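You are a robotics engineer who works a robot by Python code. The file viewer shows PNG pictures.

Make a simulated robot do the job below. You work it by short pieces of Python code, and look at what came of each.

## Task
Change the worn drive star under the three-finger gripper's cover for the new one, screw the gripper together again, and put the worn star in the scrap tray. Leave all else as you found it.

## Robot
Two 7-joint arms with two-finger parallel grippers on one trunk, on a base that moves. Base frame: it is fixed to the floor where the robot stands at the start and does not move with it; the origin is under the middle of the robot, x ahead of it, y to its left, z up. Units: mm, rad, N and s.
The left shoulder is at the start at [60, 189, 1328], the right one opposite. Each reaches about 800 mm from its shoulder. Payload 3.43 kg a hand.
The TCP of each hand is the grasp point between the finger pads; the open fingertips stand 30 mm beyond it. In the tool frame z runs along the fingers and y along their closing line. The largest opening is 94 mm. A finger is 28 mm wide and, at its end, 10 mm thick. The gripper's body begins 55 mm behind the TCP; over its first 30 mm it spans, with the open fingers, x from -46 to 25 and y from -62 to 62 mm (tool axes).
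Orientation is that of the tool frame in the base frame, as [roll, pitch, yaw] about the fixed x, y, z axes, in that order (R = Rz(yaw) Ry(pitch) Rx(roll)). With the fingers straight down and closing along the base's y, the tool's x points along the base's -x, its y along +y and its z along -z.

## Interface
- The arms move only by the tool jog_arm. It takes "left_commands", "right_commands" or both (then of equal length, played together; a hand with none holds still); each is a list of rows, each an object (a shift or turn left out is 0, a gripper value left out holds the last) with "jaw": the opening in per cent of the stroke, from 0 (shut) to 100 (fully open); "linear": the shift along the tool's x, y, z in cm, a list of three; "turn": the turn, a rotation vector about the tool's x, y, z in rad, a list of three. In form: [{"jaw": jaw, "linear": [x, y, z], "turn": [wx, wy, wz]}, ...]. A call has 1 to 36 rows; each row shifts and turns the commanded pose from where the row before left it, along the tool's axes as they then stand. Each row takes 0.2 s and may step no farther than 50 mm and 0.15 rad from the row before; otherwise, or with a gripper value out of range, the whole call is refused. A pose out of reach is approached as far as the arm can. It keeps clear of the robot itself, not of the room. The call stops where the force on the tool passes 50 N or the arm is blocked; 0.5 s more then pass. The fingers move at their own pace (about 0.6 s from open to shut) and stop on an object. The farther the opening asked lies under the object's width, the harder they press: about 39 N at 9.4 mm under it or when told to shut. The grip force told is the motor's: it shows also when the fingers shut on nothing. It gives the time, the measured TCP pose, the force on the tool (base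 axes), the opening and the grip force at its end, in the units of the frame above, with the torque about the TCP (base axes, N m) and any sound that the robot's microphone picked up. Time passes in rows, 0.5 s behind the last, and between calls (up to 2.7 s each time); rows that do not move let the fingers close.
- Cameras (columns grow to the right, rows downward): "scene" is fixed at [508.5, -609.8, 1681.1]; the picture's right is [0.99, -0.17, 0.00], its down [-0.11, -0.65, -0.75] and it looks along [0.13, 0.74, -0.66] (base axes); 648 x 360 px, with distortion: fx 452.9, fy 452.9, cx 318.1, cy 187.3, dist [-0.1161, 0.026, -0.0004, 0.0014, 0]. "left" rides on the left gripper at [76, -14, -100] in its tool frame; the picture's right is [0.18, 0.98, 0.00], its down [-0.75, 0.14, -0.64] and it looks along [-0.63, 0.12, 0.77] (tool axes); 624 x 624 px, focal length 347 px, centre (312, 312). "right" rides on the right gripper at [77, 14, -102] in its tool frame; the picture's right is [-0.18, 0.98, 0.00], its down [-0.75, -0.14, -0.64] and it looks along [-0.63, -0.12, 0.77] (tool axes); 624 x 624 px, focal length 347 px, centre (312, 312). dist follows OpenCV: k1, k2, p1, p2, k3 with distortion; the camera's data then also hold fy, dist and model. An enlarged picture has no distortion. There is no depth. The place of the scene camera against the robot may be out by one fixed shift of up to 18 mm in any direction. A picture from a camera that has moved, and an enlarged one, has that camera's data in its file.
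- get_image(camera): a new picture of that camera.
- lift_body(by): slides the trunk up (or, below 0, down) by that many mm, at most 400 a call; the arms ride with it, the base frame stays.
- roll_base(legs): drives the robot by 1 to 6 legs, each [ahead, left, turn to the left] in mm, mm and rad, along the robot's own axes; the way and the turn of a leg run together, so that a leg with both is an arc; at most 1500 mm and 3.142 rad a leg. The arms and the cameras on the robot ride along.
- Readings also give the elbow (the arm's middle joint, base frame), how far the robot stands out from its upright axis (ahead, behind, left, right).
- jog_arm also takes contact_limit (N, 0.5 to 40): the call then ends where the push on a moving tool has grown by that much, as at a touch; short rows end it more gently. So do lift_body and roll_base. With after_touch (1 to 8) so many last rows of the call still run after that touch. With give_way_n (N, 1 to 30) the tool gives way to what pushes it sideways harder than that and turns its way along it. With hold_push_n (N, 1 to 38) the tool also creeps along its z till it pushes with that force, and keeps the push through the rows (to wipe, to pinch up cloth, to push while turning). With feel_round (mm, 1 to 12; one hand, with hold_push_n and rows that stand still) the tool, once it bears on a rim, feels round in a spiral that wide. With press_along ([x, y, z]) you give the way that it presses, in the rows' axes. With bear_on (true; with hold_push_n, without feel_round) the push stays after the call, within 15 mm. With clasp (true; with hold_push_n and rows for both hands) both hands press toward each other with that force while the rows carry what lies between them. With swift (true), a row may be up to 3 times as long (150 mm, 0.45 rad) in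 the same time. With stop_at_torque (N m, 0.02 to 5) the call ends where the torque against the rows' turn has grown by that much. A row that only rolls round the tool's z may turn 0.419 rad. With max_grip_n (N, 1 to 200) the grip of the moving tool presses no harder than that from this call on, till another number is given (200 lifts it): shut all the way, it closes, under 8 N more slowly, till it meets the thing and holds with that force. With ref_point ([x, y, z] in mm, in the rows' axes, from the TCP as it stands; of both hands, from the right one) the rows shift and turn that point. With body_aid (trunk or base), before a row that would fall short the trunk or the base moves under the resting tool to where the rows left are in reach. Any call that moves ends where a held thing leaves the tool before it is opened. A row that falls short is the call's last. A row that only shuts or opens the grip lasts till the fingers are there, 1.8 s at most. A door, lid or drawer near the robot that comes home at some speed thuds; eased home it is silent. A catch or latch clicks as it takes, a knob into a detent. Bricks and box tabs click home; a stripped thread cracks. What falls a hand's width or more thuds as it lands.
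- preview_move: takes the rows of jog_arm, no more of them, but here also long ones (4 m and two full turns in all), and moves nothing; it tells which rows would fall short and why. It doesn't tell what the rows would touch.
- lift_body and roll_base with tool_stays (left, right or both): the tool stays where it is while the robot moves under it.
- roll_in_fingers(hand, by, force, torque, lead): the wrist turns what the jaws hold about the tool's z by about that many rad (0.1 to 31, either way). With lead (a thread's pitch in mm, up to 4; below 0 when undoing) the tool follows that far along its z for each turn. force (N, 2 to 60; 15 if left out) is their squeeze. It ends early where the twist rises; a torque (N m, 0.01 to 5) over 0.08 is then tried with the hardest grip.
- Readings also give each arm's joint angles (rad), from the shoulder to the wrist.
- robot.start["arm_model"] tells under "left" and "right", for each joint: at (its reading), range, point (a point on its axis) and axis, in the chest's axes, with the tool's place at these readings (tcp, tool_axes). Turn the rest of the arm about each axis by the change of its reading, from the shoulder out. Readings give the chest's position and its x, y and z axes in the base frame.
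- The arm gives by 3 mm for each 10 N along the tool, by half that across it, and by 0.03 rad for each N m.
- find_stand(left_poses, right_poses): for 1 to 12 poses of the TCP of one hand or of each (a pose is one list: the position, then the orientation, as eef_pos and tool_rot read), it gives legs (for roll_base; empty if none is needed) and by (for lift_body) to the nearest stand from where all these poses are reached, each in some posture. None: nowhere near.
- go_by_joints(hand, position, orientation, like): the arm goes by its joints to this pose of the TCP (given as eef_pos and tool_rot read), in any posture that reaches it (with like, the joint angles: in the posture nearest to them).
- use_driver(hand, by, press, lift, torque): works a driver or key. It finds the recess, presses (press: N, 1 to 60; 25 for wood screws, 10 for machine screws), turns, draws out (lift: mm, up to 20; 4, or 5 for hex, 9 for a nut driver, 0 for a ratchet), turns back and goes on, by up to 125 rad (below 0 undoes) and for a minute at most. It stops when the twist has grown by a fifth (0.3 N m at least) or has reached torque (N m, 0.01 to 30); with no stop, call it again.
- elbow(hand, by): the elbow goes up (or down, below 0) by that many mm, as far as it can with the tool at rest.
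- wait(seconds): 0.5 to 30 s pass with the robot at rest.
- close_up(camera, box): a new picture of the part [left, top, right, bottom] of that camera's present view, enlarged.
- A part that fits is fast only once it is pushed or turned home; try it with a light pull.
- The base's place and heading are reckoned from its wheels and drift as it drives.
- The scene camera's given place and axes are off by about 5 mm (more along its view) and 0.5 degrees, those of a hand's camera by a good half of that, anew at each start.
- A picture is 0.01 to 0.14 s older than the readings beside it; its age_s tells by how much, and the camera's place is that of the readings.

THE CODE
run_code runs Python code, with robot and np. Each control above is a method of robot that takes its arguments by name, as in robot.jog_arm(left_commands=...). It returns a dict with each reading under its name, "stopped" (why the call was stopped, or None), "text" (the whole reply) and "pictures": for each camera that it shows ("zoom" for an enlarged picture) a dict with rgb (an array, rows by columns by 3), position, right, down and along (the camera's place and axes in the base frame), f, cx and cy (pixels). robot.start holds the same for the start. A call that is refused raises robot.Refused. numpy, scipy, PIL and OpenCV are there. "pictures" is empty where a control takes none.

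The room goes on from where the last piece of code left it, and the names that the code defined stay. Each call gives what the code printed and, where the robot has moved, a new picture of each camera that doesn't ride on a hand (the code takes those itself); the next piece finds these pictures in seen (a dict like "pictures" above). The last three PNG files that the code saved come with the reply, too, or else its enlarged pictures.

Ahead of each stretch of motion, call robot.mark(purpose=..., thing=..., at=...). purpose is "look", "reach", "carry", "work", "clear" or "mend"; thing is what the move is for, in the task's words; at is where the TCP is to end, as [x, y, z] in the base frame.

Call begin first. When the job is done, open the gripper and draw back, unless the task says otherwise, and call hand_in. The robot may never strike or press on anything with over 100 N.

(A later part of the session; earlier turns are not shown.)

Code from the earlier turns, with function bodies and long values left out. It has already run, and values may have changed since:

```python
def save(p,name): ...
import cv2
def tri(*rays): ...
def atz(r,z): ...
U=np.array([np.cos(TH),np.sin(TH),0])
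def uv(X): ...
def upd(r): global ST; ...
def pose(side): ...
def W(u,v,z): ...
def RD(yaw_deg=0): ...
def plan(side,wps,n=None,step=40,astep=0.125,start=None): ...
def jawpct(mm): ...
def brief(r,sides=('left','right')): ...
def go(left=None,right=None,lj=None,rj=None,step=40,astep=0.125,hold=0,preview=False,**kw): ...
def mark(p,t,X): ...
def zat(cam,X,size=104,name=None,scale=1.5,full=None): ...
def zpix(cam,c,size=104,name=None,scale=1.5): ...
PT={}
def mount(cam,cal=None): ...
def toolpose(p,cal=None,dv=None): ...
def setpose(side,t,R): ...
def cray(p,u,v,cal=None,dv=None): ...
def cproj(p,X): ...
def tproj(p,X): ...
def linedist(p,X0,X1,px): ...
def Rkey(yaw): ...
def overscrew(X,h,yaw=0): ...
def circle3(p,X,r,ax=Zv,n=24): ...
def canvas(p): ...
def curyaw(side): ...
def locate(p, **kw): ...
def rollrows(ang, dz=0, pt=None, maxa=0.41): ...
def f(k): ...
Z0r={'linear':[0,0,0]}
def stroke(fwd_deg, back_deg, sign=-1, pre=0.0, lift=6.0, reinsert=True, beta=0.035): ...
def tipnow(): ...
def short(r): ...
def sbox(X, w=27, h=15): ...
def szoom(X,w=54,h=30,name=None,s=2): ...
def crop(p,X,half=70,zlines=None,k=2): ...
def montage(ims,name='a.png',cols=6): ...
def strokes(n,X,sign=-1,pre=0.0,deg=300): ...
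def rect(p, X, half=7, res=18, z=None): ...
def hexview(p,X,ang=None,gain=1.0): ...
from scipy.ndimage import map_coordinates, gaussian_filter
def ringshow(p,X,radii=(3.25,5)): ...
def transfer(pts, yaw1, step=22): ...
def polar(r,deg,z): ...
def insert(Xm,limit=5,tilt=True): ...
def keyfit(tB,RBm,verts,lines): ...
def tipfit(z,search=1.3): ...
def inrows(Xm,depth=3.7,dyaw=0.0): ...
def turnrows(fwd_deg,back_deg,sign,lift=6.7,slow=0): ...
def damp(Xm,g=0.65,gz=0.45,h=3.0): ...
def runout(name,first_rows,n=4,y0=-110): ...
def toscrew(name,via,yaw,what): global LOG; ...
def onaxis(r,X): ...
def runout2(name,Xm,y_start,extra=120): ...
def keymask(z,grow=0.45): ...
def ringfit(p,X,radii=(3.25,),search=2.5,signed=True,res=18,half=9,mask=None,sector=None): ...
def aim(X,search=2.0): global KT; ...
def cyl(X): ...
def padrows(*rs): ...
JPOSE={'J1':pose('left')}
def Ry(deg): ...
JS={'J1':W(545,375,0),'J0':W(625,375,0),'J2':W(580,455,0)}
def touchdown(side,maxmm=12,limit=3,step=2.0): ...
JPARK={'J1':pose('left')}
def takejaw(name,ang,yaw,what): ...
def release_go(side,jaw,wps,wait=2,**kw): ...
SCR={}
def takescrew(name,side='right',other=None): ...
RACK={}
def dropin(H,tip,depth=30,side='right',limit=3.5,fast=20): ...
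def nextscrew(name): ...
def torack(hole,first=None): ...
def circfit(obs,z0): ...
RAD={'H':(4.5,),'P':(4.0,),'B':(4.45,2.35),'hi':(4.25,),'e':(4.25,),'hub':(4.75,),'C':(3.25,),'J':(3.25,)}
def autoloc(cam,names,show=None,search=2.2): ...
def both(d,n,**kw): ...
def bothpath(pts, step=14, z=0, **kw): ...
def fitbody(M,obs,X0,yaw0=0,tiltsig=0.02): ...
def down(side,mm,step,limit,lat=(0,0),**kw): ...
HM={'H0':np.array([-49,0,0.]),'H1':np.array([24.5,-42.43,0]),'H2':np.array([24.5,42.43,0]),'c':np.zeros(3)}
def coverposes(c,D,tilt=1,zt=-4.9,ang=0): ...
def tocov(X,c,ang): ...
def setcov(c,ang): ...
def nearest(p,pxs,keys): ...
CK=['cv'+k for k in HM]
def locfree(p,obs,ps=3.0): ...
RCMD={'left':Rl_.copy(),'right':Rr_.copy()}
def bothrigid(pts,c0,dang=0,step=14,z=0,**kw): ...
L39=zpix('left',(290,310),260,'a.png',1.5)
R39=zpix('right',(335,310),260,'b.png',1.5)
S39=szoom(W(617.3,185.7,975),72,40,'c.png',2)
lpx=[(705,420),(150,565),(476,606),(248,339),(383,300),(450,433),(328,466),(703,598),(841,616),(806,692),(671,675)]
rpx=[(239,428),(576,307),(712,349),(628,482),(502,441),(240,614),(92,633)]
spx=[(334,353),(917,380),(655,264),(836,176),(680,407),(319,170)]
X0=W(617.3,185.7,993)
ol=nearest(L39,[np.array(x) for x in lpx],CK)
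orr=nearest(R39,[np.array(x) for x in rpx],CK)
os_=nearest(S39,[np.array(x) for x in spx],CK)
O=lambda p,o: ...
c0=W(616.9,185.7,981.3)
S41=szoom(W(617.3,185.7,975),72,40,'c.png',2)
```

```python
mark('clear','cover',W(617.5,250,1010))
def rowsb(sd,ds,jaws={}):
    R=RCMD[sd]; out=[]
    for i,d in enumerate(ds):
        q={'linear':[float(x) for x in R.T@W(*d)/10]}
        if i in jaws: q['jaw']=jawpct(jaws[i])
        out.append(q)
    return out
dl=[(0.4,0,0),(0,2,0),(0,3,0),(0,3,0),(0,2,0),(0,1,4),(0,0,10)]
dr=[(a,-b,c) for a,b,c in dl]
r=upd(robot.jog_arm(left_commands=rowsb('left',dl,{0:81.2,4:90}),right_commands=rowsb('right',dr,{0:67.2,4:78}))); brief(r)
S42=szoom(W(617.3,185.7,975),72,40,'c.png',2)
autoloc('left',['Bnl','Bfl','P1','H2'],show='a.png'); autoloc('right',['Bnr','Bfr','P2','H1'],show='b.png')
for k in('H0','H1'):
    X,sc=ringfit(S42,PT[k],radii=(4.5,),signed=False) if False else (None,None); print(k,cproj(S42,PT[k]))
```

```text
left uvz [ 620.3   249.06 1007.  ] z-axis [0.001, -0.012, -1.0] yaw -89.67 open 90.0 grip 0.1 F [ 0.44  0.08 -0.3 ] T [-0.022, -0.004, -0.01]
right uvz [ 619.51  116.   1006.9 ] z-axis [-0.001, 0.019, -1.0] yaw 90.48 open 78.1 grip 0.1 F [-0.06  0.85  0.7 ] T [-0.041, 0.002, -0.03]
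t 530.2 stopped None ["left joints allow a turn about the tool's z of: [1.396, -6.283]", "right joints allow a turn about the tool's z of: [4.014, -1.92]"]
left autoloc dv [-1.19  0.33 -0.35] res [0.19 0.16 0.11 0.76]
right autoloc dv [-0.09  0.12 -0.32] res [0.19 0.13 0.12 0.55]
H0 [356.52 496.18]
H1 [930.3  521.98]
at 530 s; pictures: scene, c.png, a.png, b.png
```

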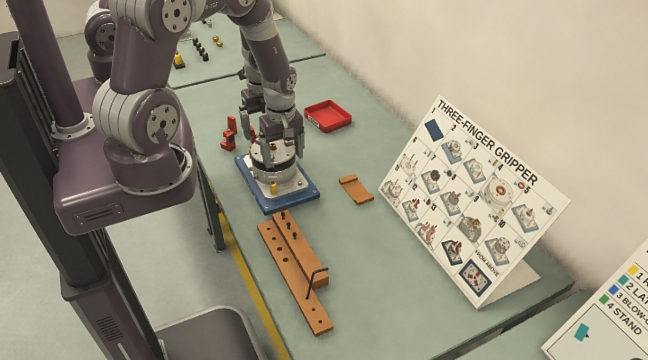

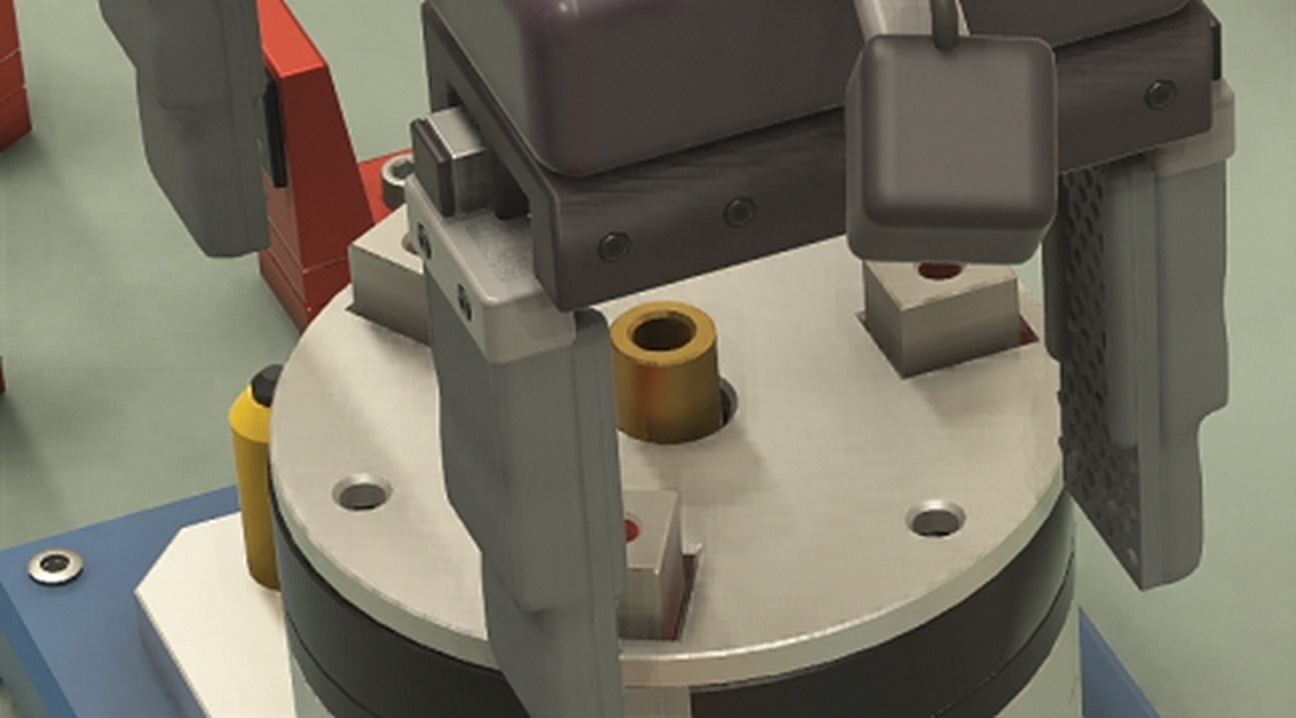

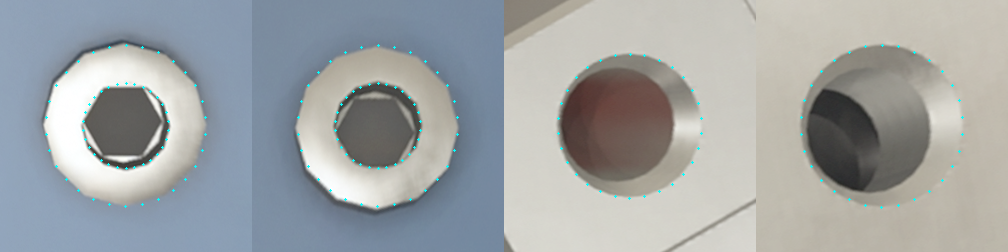

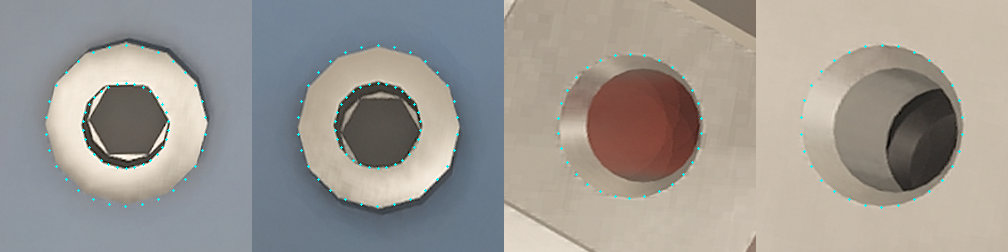

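```python
S43=szoom(PT['hi2']+[0,0,12],63,35,'a.png',2)
for k in('hi1','hi2','hi3'):
    print(k,[cproj(S43,PT[k]+[0,0,h]).round(0).tolist() for h in (0,14,16,18)])
S44=szoom(W(590,400,890),81,45,'b.png',2)
print(SCR.keys(),[uv(v[0]) for v in SCR.values()],[uv(v[0]) for v in RACK.values()])
print({k:uv(v[0]) for k,v in JPOSE.items()},{k:uv(v[0]) for k,v in JPARK.items()}, {k:uv(v) for k,v in JS.items()})
print({k:uv(v[1][:,2]) for k,v in JPOSE.items()})
```

```text
hi1 [[538.0, 235.0], [533.0, 153.0], [532.0, 141.0], [531.0, 129.0]]
hi2 [[657.0, 432.0], [652.0, 351.0], [651.0, 339.0], [650.0, 327.0]]
hi3 [[780.0, 639.0], [776.0, 557.0], [776.0, 545.0], [775.0, 534.0]]
dict_keys(['C1', 'C2', 'C0']) [array([642.04, 142.01, 998.5 ]), array([641.52, 227.61, 999.7 ]), array([569.37, 184.17, 999.8 ])] [array([566.16, -66.57, 931.  ]), array([570.22, -31.39, 931.8 ]), array([568.91,   5.68, 931.7 ])]
{'J1': array([ 605.33,  207.28, 1034.9 ]), 'J0': array([ 641.48,  185.21, 1034.1 ]), 'J2': array([ 606.13,  165.25, 1035.3 ])} {'J1': array([546.43, 375.25, 924.8 ]), 'J0': array([621.75, 375.15, 924.5 ]), 'J2': array([579.7 , 452.41, 926.1 ])} {'J1': array([545., 375.,   0.]), 'J0': array([625., 375.,   0.]), 'J2': array([580., 455.,   0.])}
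{'J1': array([ 0., -0., -1.]), 'J0': array([-0.  , -0.01, -1.  ]), 'J2': array([ 0.,  0., -1.])}
at 530 s; pictures: a.png, b.png
```

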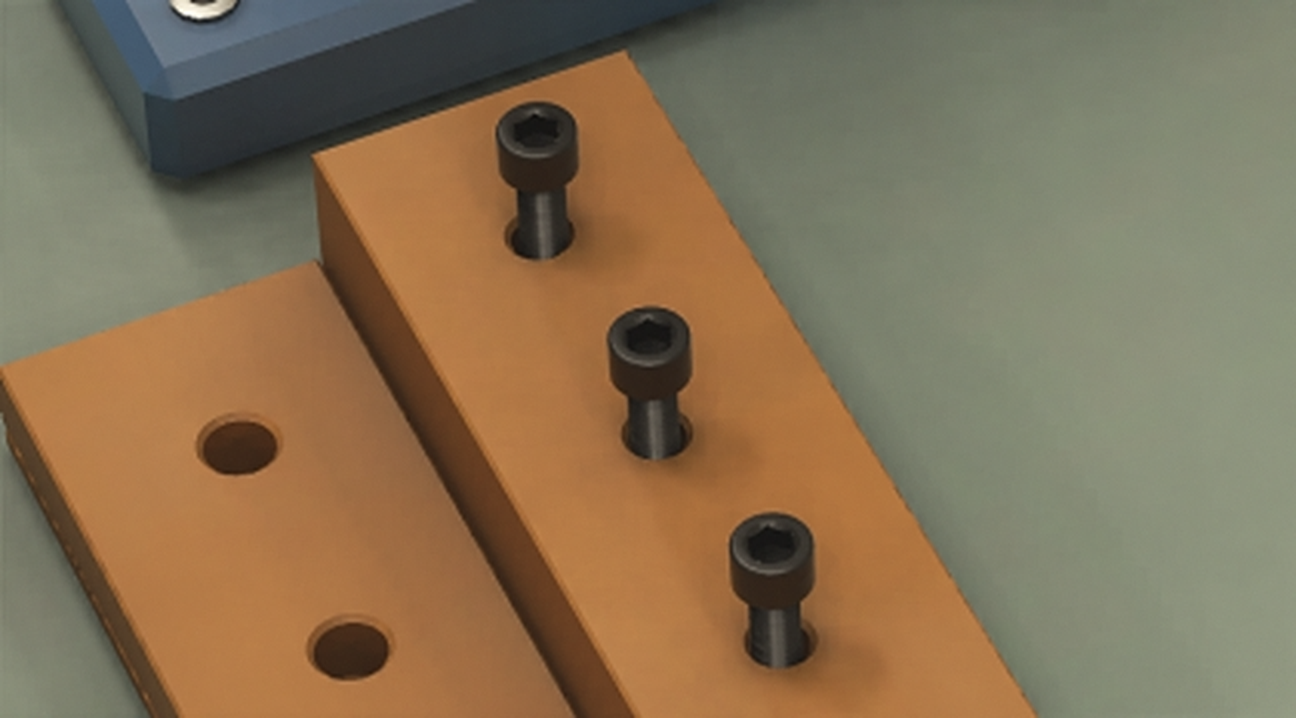

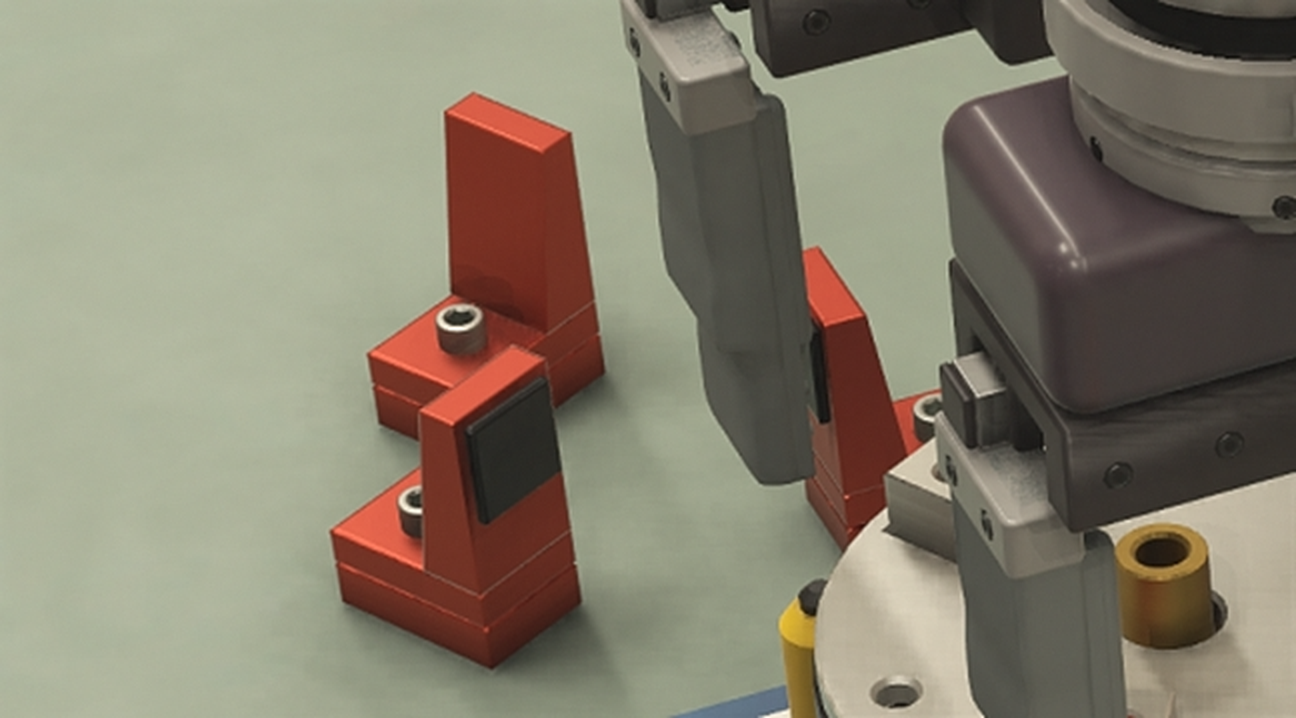

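```python
for k,dz_ in(('hi1',18),('hi2',18),('hi3',18)): PT[k+'s']=PT[k]+[0,0,dz_]
hv=PT['hi1s']+[0,0,40]
mark('reach','cover screw',PT['hi1s']+[0,0,22.6])
lw=[(W(618,282,1022),RD(-88)),(W(600,385,1010),RD(-10)),(W(580,452,975),RD(30))]
rw=[(W(617,84,1022),RD(88)),(W(585,25,990),RD(25)),(hv,RD(0))]
go(left=lw,right=rw,preview=True)
r=go(left=lw,right=rw,lj=(42,0.4),rj=(22,0.4),hold=1)
def headlook(k,name='b.png'):
    autoloc('right',[h for h in ('lo1','lo2') if h in RAD] or ['lo1']) if False else None
    z=zat('right',PT[k],110); Xm,sc=ringfit(z,PT[k],radii=(3.25,),search=2.5); t,R=toolpose(z); setpose('right',t,R)
    print('head',uv(Xm-PT[k]),round(sc,2)); ringshow(z,Xm).save(name); return Xm,z
Xm,z=headlook('hi1s'); save(z,'a.png')
```

```text
20 rows: every row is in reach
left uvz [581.41 452.22 974.9 ] z-axis [-0.003, -0.006, -1.0] yaw 29.98 open 43.2 grip 0.0 F [-0.38  0.11  0.  ] T [-0.006, -0.019, 0.01]
right uvz [568.21   6.51 950.6 ] z-axis [0.001, -0.005, -1.0] yaw 0.01 open 28.0 grip 0.0 F [-0.48  0.14 -0.1 ] T [-0.011, -0.038, 0.02]
t 535.2 stopped None ["left joints allow a turn about the tool's z of: [5.76, -5.76]", "right joints allow a turn about the tool's z of: [5.411, -6.109]"]
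head [1.14 0.16 0.  ] 0.43
at 535 s; pictures: scene, b.png, a.png
```

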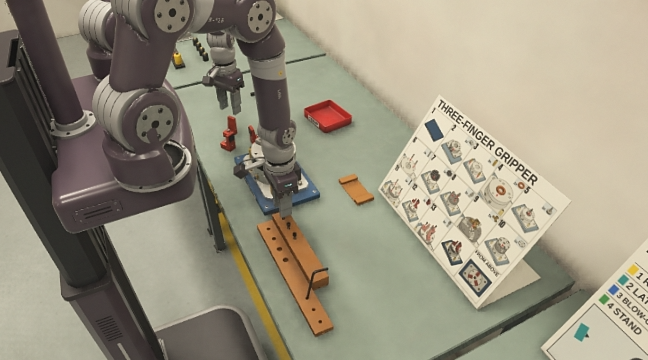

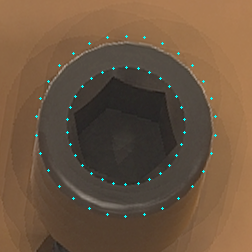

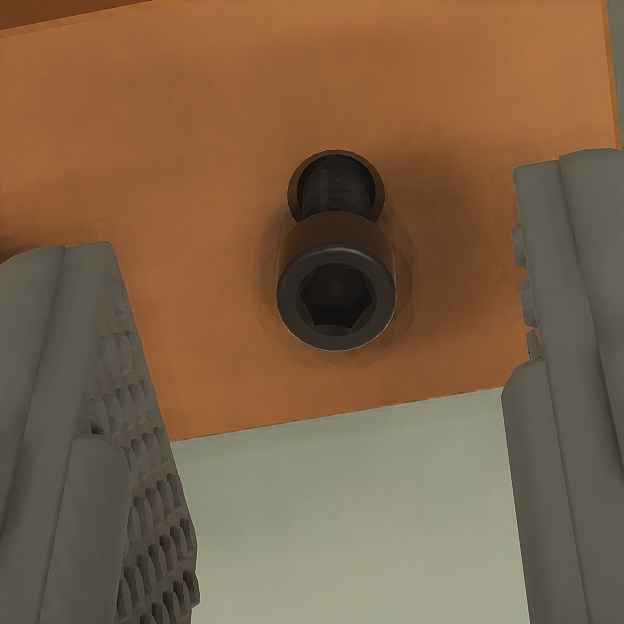

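```python
def pickscrew(Xm):
    g_=Xm+[0,0,22.6]; mark('reach','cover screw',g_)
    rows=plan('right',[(g_,RD(0))],step=10)+[{'jaw':0}]+[Z0r]*3
    r=upd(robot.jog_arm(right_commands=rows,max_grip_n=18)); brief(r,['right']); return r
def tohole(H,via):
    rp=pose('right')[0]; mark('carry','cover screw',PT[H]+[0,0,32.4])
    r=go(right=[(rp+[0,0,32],None)]+[(v_,RD(0)) for v_ in via]+[(PT[H]+[0,0,67+7],RD(0))],step=30,hold=2)
    z=zat('right',PT[H]+[0,0,18],130,'a.png',1.5); s=szoom(PT[H]+[0,0,20],54,30,'b.png',2); return z,s
r=pickscrew(Xm)
if 6<r['right_opening']<11:
    R45,S45=tohole('H0',[W(568,40,1015),W(567,110,1052),W(568,165,1052)])
    t,R=toolpose(R45); print('tip px',tproj(R45,[0,0,67]),cproj(S45,t+R@[0,0,67]),'hole px',cproj(R45,PT['H0']),cproj(S45,PT['H0']))
```

```text
right uvz [567.96   4.6  930.7 ] z-axis [-0.003, -0.002, -1.0] yaw -0.04 open 8.7 grip 19.6 F [-0.5  -0.27  2.3 ] T [-0.016, 0.015, -0.01]
t 538.1 stopped None ['left_mean force: [0.19, -0.16, -0.22]', 'right_mean force: [-0.01, -0.12, 2.16]', "right joints allow a turn about the tool's z of: [5.411, -6.109]"]
right uvz [ 567.73  186.73 1040.9 ] z-axis [-0.0, -0.002, -1.0] yaw -0.1 open 8.7 grip 19.8 F [0.28 0.23 0.9 ] T [-0.021, -0.036, 0.02]
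t 540.8 stopped None ['left_mean force: [0.06, -0.26, -0.22]', 'right_mean force: [0.46, 0.64, -0.37]', "right joints allow a turn about the tool's z of: [2.094, -3.84]"]
tip px [512.91 363.78] [674.54 457.05] hole px [490.78 328.92] [688.1  518.17]
at 541 s; pictures: scene, a.png, b.png
```

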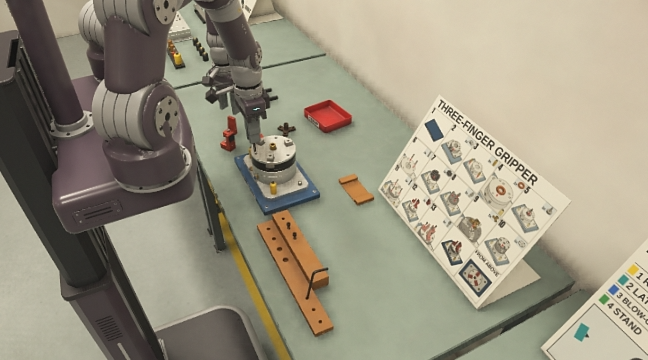

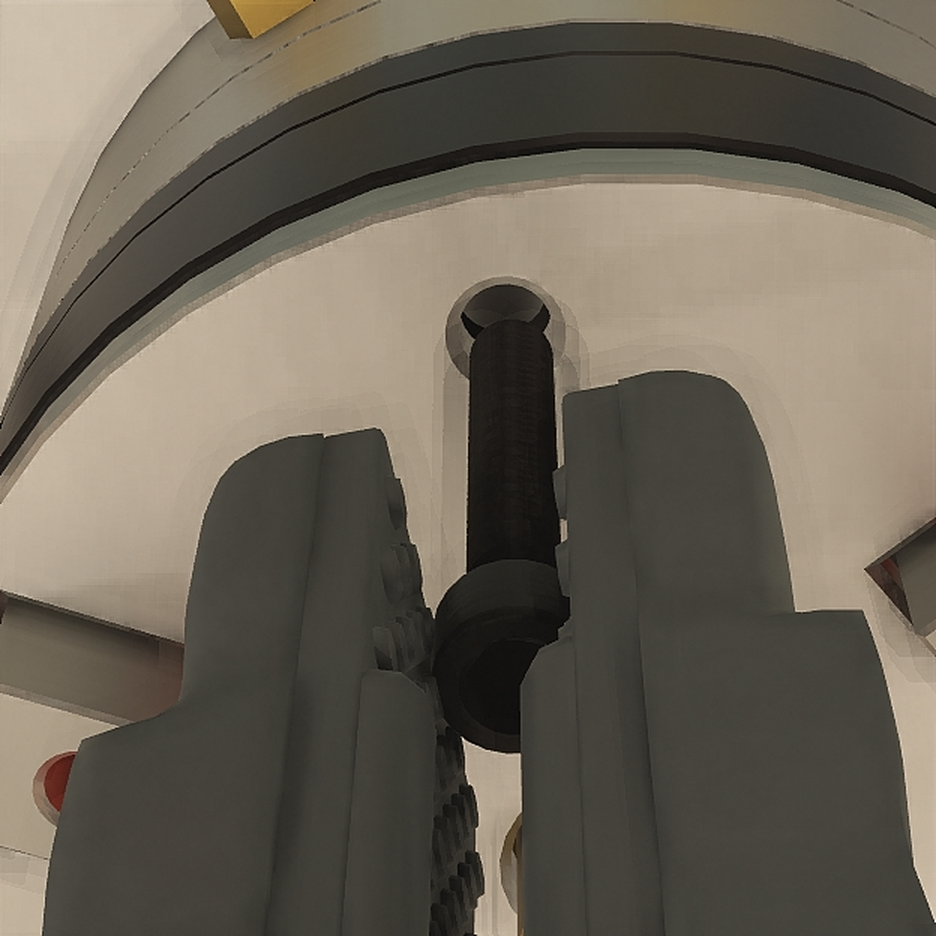

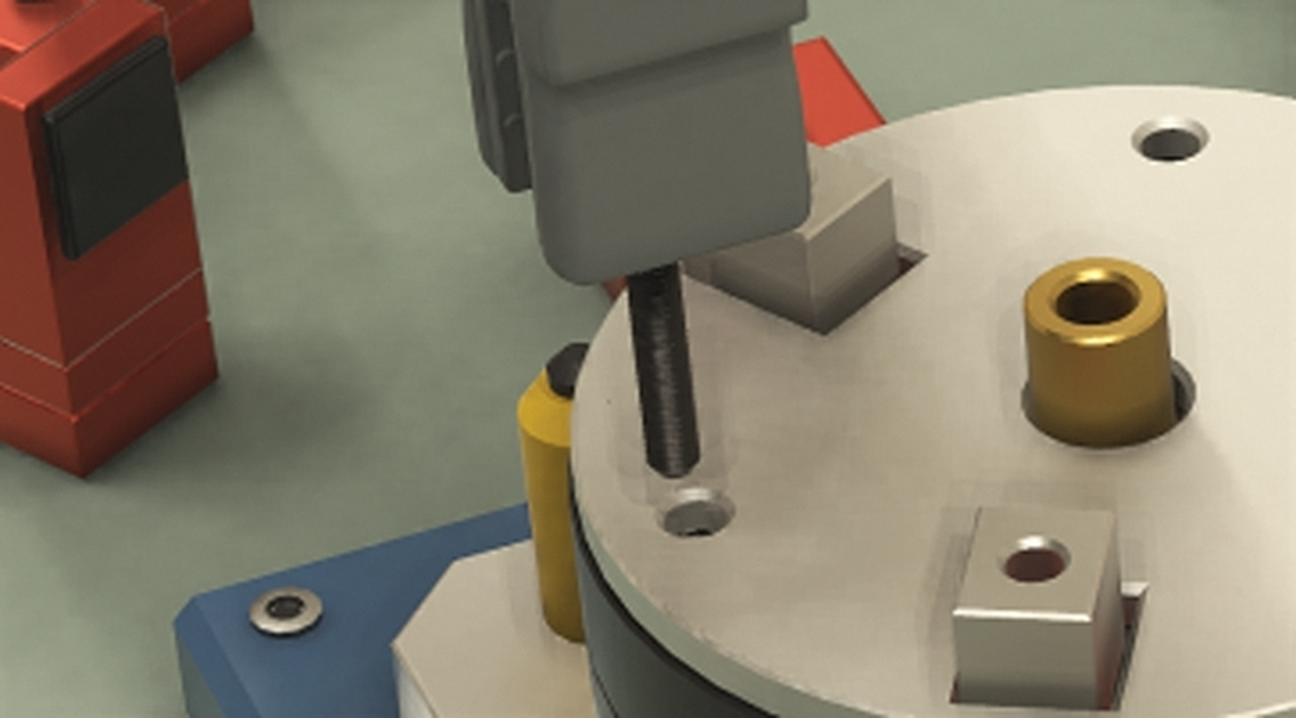

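```python
autoloc('right',['Bnl','Bnr','P2'],show='c.png')
def shankmask(z,tip=(0,0,68),rr=3.7):
    m=np.zeros(z['rgb'].shape[:2],np.uint8); q=dict(z); q['s']=1
    cv2.fillConvexPoly(m,cv2.convexHull(np.array([tproj(q,[tip[0]+rr*np.cos(t),tip[1]+rr*np.sin(t),h]) for t in np.linspace(0,6.28,16) for h in (tip[2],20)],np.int32)),255); return m
def shankfit(z,tz=67.0):
    # lateral place of the shank's end in tool axes, from its outline (dark against bright)
    a=gaussian_filter(np.log(z['rgb'].astype(float).mean(2)+12),0.8); q=dict(z); q['s']=1
    c=tproj(q,[0,0,tz]); ex=tproj(q,[1,0,tz])-c; ey=tproj(q,[0,1,tz])-c
    I=lambda X:map_coordinates(a,[X[...,1]-.5,X[...,0]-.5],order=1,mode='nearest')
    cam=mount('right')[0]; az=np.arctan2(cam[1],cam[0]); pts=[];nrm=[]
    for t in np.radians(np.arange(-70,71,10)):
        d=np.array([np.cos(az+t),np.sin(az+t),0]); p1=tproj(q,3.0*d+[0,0,tz]); p2=tproj(q,3.3*d+[0,0,tz]); pts.append(p1); nrm.append((p2-p1)/np.linalg.norm(p2-p1))
    for sg in(-1,1):
        for h in np.linspace(1,14,8):
            d=np.array([np.cos(az+sg*1.53),np.sin(az+sg*1.53),0]); p1=tproj(q,3.0*d+[0,0,tz-h]); p2=tproj(q,3.3*d+[0,0,tz-h]); pts.append(p1); nrm.append((p2-p1)/np.linalg.norm(p2-p1))
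    pts=np.array(pts);nrm=np.array(nrm); g_=np.arange(-2.5,2.51,0.05); dx,dy=np.meshgrid(g_,g_[np.abs(g_)<1.6],indexing='ij'); o=dx[...,None,None]*ex+dy[...,None,None]*ey
    e=I(pts+o+2*nrm)-I(pts+o-2*nrm); s=(np.sign(e)*np.sqrt(np.abs(e))).mean(-1); i=np.unravel_index(s.argmax(),s.shape)
    return np.array([dx[i],dy[i],tz]),float(s.max())
def screwaim(H,name='a.png'):
    z=zat('right',PT[H]+[0,0,4],70); tip,sk=shankfit(z); Hm,sc=ringfit(z,PT[H],radii=(4.5,),signed=False,mask=shankmask(z,tip+[0,0,1]),search=2.2)
    t,R=toolpose(z); setpose('right',t,R); print('tip',tip,round(sk,2),'hole',uv(Hm-PT[H]),round(sc,2),'tip off',uv(t+R@tip-Hm),'tilt',uv(R[:,2])[:2])
    im,d=canvas(z); d.line(circle3(z,Hm,4.5),fill='cyan'); d.line([tuple(tproj(z,tip+[3*np.cos(a),3*np.sin(a),0])) for a in np.linspace(0,6.28,25)],fill='yellow'); im.save(name)
    return Hm,tip,z
Hm,tip,z=screwaim('H0')
t,R=toolpose(z); print('scene: tip',cproj(S45,t+R@tip),'hole',cproj(S45,Hm))
for k,px in(('H0',(696,513)),('H2',(1170,138))): print(k,uv(atz(cray(S45,*px),967.15)-PT[k]))
```

```text
right autoloc dv [ 0.3  -0.75 -0.09] res [0.06 0.05 0.15]
tip [ 0.4  -0.05 67.  ] 0.81 hole [1.44 0.18 0.  ] 0.41 tip off [-1.42  0.65  7.59] tilt [ 0. -0.]
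scene: tip [679.42 459.07] hole [699.89 513.79]
H0 [ 1.11  0.56 -0.09]
H2 [0.92 0.71 0.1 ]
at 541 s; pictures: c.png, a.png
```

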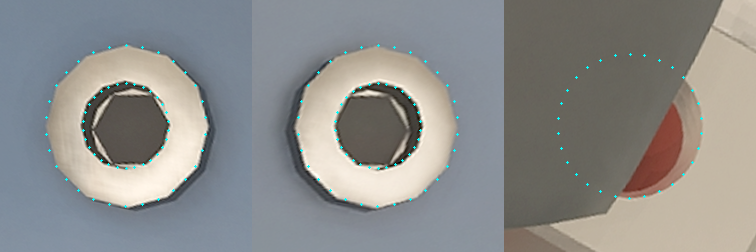

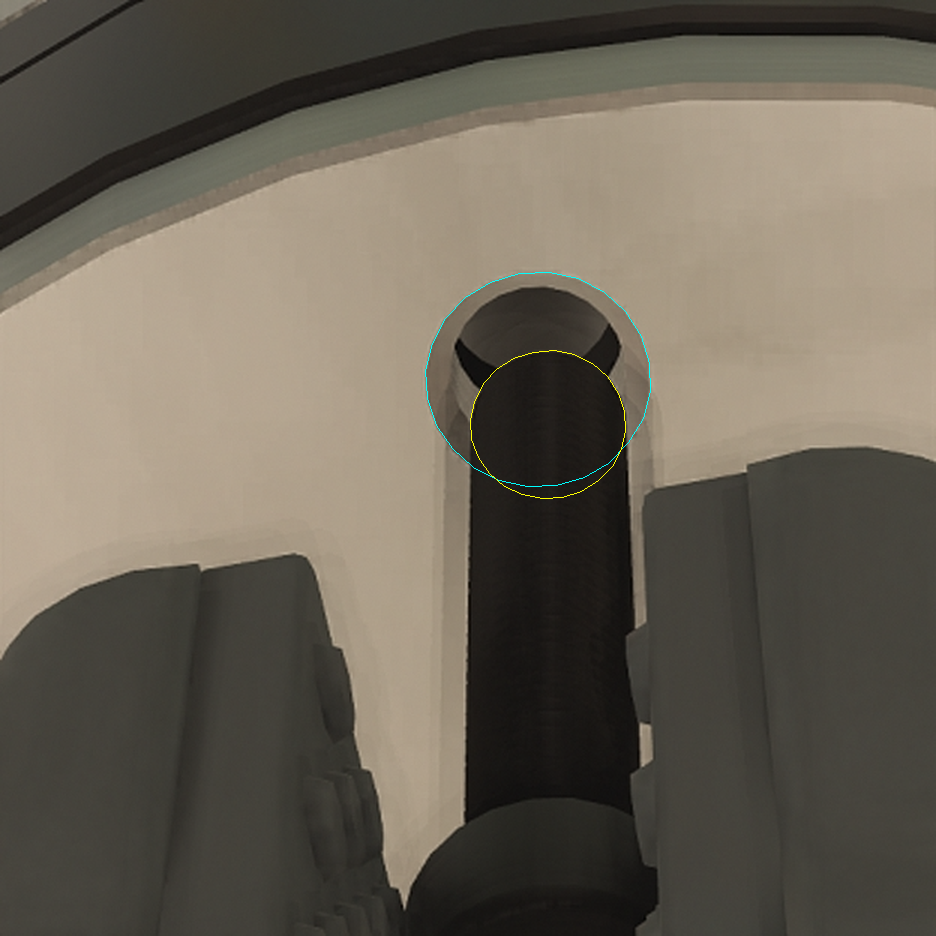

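```python
def feed(Hm,G,tip,over=0.25,limit=4,deep=36.5):
    p,R=pose('right'); w=(Hm+[0,0,2.5]-R@tip,R); d=(G-Hm)*[1,1,0]; n=np.linalg.norm(d); e=d/max(n,1e-6)*over*(n>0.5)
    L=lambda x:{'linear':[float(v) for v in R.T@np.array(x)/10]}
    rows=plan('right',[w],n=1)+[Z0r]+[L([0,0,-3])]*2+[L(d+e+[0,0,-1]),L([0,0,-2]),L(-e+[0,0,-3])]+[L([0,0,-(deep-9.5)/6])]*6
    r=upd(robot.jog_arm(right_commands=rows,contact_limit=limit)); p,R=pose('right')
    print('in: tip',uv(p+R@tip-G),'TCP',uv(p),'F',uv(np.array(r['right_contact_force'])),(r['stopped'] or 'NO CONTACT')[:18]); return r
GH={k:W(*uv(PT['G'+k[1]])[:2]*0.5+uv(PT['C'+k[1]])[:2]*0.5,967.15) for k in('H0','H1','H2')}
r=feed(Hm-U*0.1,GH['H0'],tip)
S46=szoom(W(600,185.7,975),54,30,'b.png',2); R46=zat('right',PT['H0']+[0,0,10],130,'a.png',1.5)
print({k:cproj(S46,GH[k]) for k in GH})
```

```text
in: tip [ -0.33  -0.7  -34.25] TCP [568.44 185.27 999.9 ] F [-1.65 -0.66  0.4 ] stopped in row 13 
{'H0': array([399.99, 492.8 ]), 'H1': array([1168.28,  528.13]), 'H2': array([878.75, 117.24])}
at 544 s; pictures: scene, b.png, a.png
```

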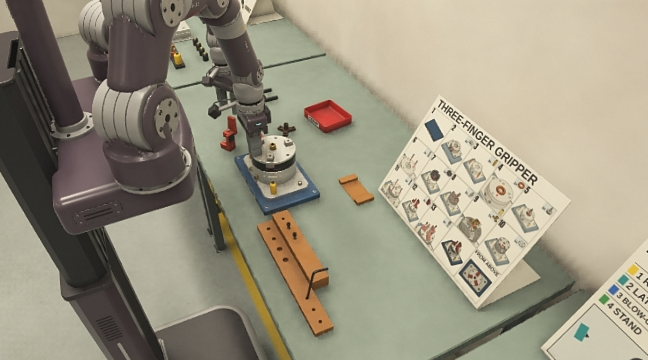

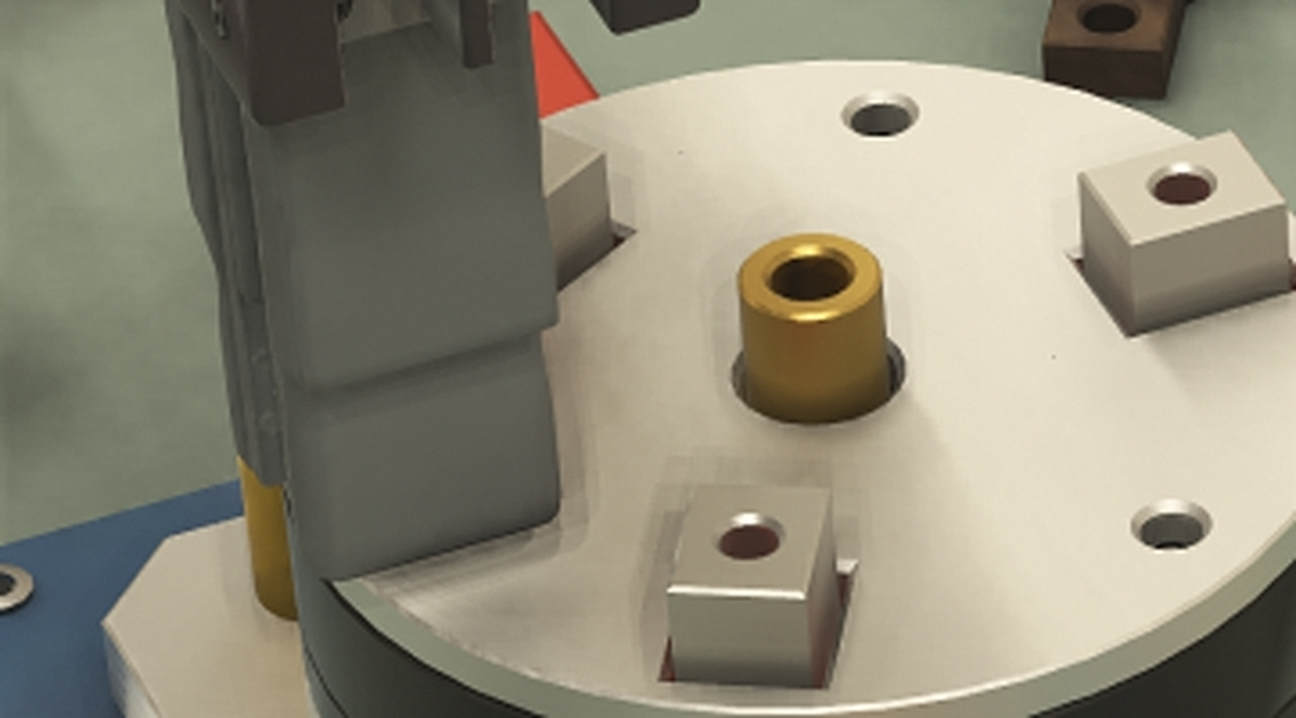

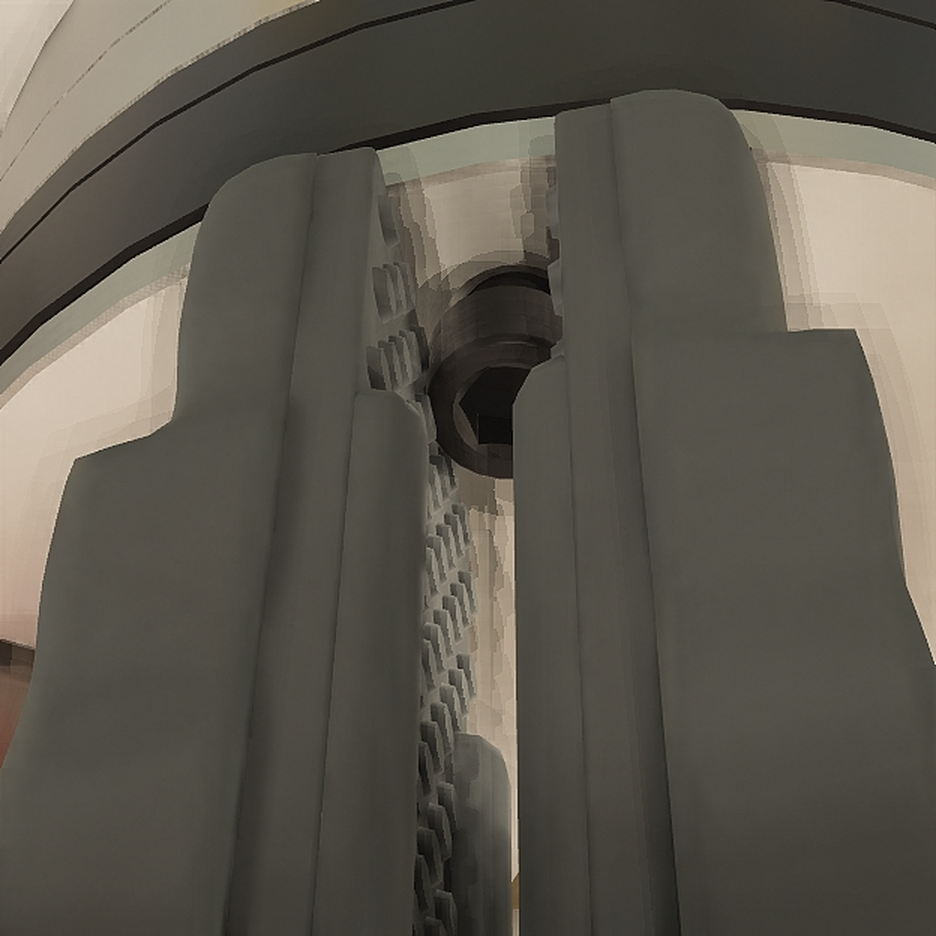

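```python
def toracked(k,via):
    rp=pose('right')[0]; hv=PT[k]+[0,0,40]; mark('reach','cover screw',PT[k]+[0,0,22.6])
    release_go('right',22,[(rp+[0,0,18],None)]+[(v_,RD(0)) for v_ in via]+[(hv,RD(0))],wait=2,step=36)
    return headlook(k)
Xm,z=toracked('hi2s',[W(568,130,1022),W(568,20,985)])
S47=szoom(W(600,185.7,975),54,30,'a.png',2); print(cproj(S47,PT['C0u']))
```

```text
right uvz [569.76 -30.84 948.5 ] z-axis [0.003, 0.008, -1.0] yaw 0.01 open 21.6 grip 0.2 F [0.13 0.8  0.3 ] T [0.012, 0.007, 0.03]
t 547.1 stopped None ["right joints allow a turn about the tool's z of: [5.585, -5.934]"]
head [ 0.02 -0.89  0.  ] 0.39
[395.69 419.97]
at 547 s; pictures: scene, b.png, a.png
```

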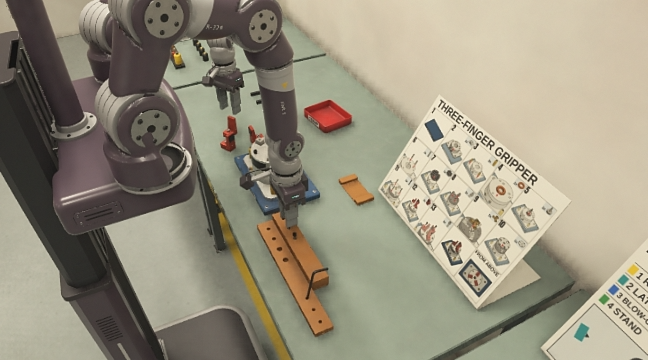

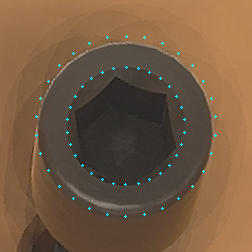

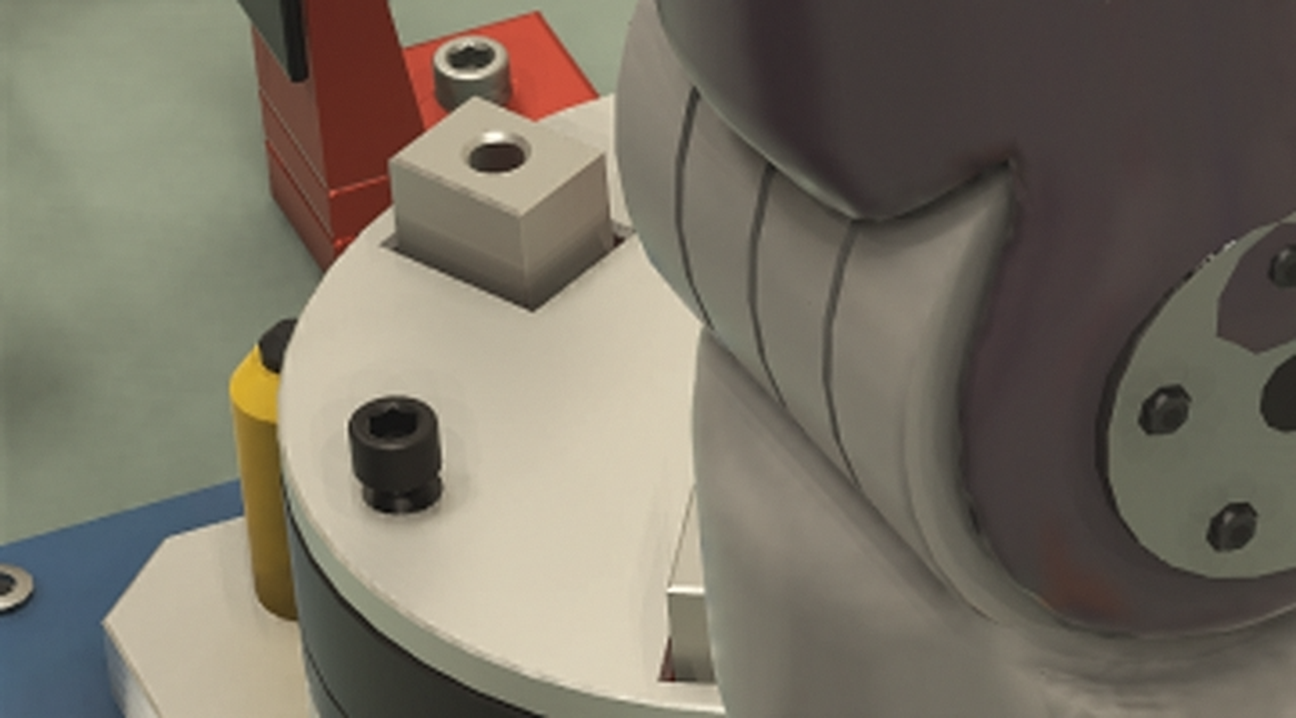

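```python
r=pickscrew(Xm+U*-0.3)
if 6<r['right_opening']<11:
    R48,S48=tohole('H2',[W(580,15,1020),W(608,105,1060),W(638,210,1060)])
    autoloc('right',['Bnl','Bnr','P1'],show='c.png')
    Hm,tip,z=screwaim('H2')
```

```text
right uvz [567.28 -29.69 931.6 ] z-axis [0.001, -0.006, -1.0] yaw -0.04 open 8.8 grip 24.1 F [ 0.66  0.12 -0.2 ] T [0.019, -0.006, 0.02]
t 549.8 stopped None ['left_mean force: [0.28, -0.09, -0.11]', 'right_mean force: [0.06, -0.04, -0.17]', "right joints allow a turn about the tool's z of: [2.618, -6.109]"]
right uvz [ 639.14  227.69 1039.1 ] z-axis [-0.003, -0.0, -1.0] yaw -0.04 open 8.8 grip 23.7 F [0.77 0.5  0.3 ] T [0.014, -0.025, -0.02]
t 553.1 stopped None ['left_mean force: [0.2, -0.09, -0.15]', 'right_mean force: [0.37, 0.48, -0.65]', "right joints allow a turn about the tool's z of: [2.094, -3.665]"]
right autoloc dv [-0.37  0.19  0.57] res [0.42 0.1  0.3 ]
tip [-1.5  -0.45 67.  ] 0.69 hole [0.25 1.51 0.  ] 0.42 tip off [-2.12 -1.28  7.16] tilt [-0.01  0.01]
at 553 s; pictures: scene, b.png, c.png, a.png
```

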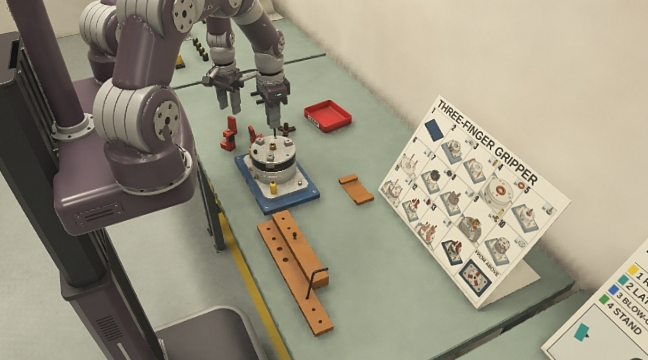

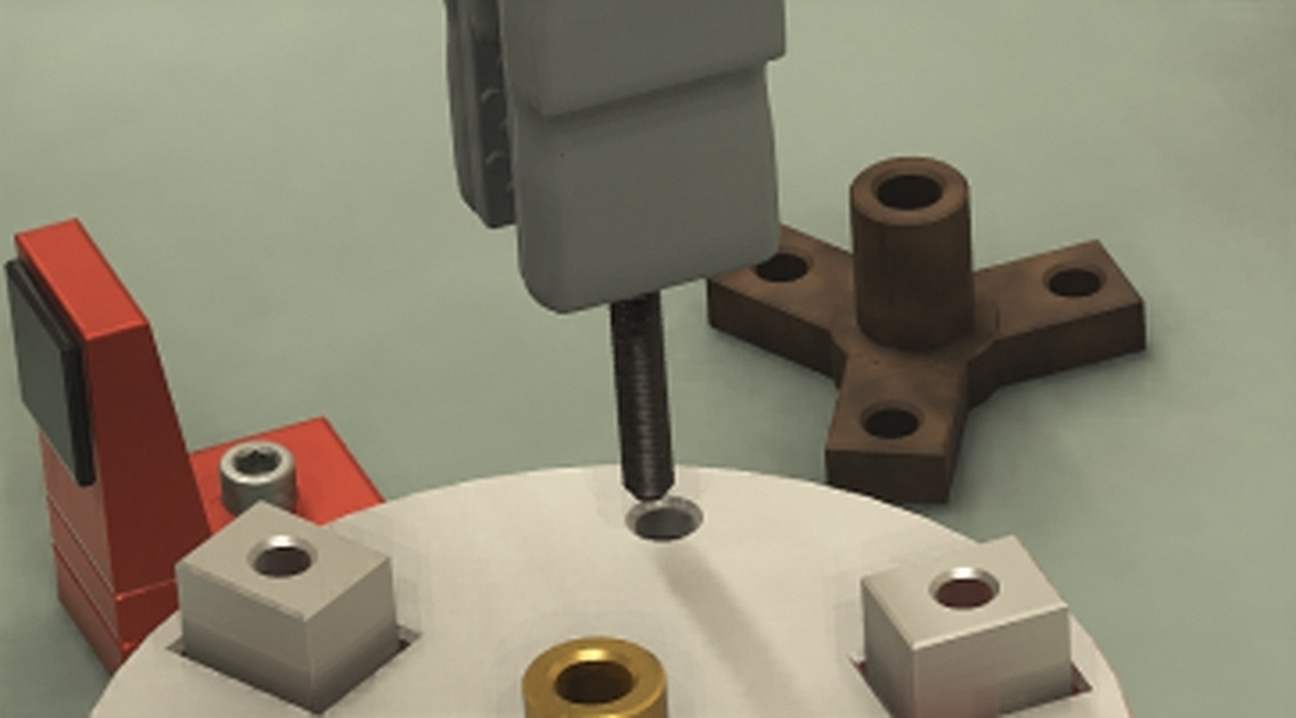

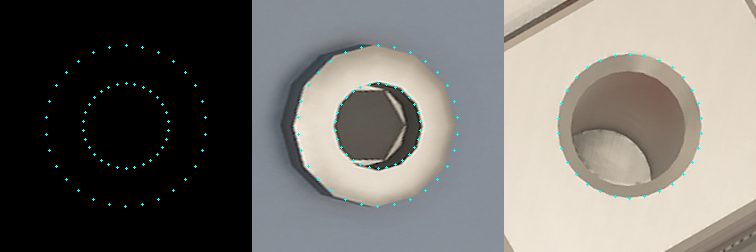

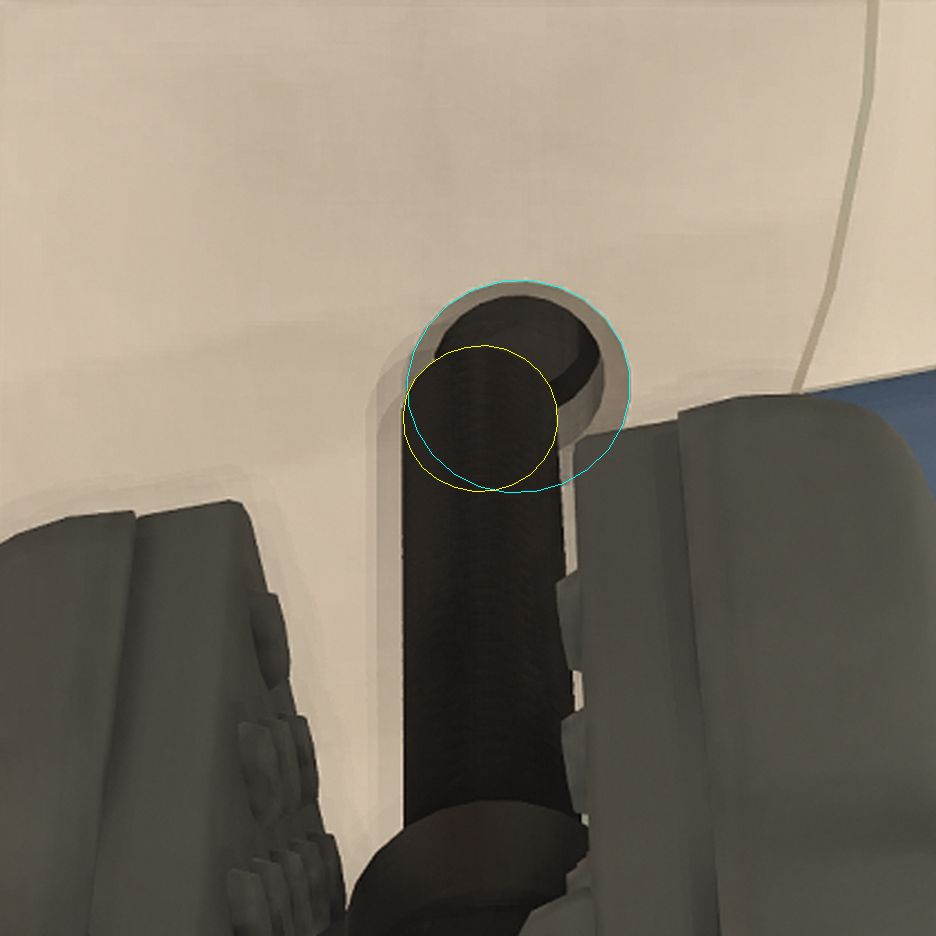

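```python
upd(r) if False else None
print(uv(pose('right')[0]))
rr_=robot.get_image(camera='right'); print([k for k in rr_.keys()][:8])
setpose('right',*R48['tcp'])
autoloc('right',['Bnr','P1','P2'],show='c.png')
Hm,tip,z=screwaim('H2')
t,R=toolpose(z); print('scene: tip',cproj(S48,t+R@tip),'hole',cproj(S48,Hm), 'hole from scene',uv(atz(cray(S48,664,518),967.15)-PT['H2']))
Y,e=tri(cray(S48,648.5,483),(lambda rr:(t+R@rr[0],R@rr[1]))((mount('right')[0],(tip-mount('right')[0])/np.linalg.norm(tip-mount('right')[0])))); print('tri tip in tool',R.T@(Y-t),e)
print('shank top px',cproj(S48,t+R@[0,0,42]),cproj(S48,t+R@[tip[0]*0.45,tip[1]*.45,42]))
```

```text
[ 638.91  228.28 1041.22]
['stopped', 'text', 'taken', 'pictures']
right autoloc dv [-0.27 -0.23 -0.2 ] res [0.1  0.07 0.12]
tip [-1.5  -0.45 67.  ] 0.69 hole [0.53 0.46 0.  ] 0.42 tip off [-1.72 -1.23  6.01] tilt [0. 0.]
scene: tip [653.69 487.83] hole [666.84 521.15] hole from scene [0.38 0.97 0.1 ]
tri tip in tool [-1.03 -0.38 66.21] [0.11, 0.11]
shank top px [626.47 308.35] [632.7 307.8]
at 553 s; pictures: c.png, a.png
```

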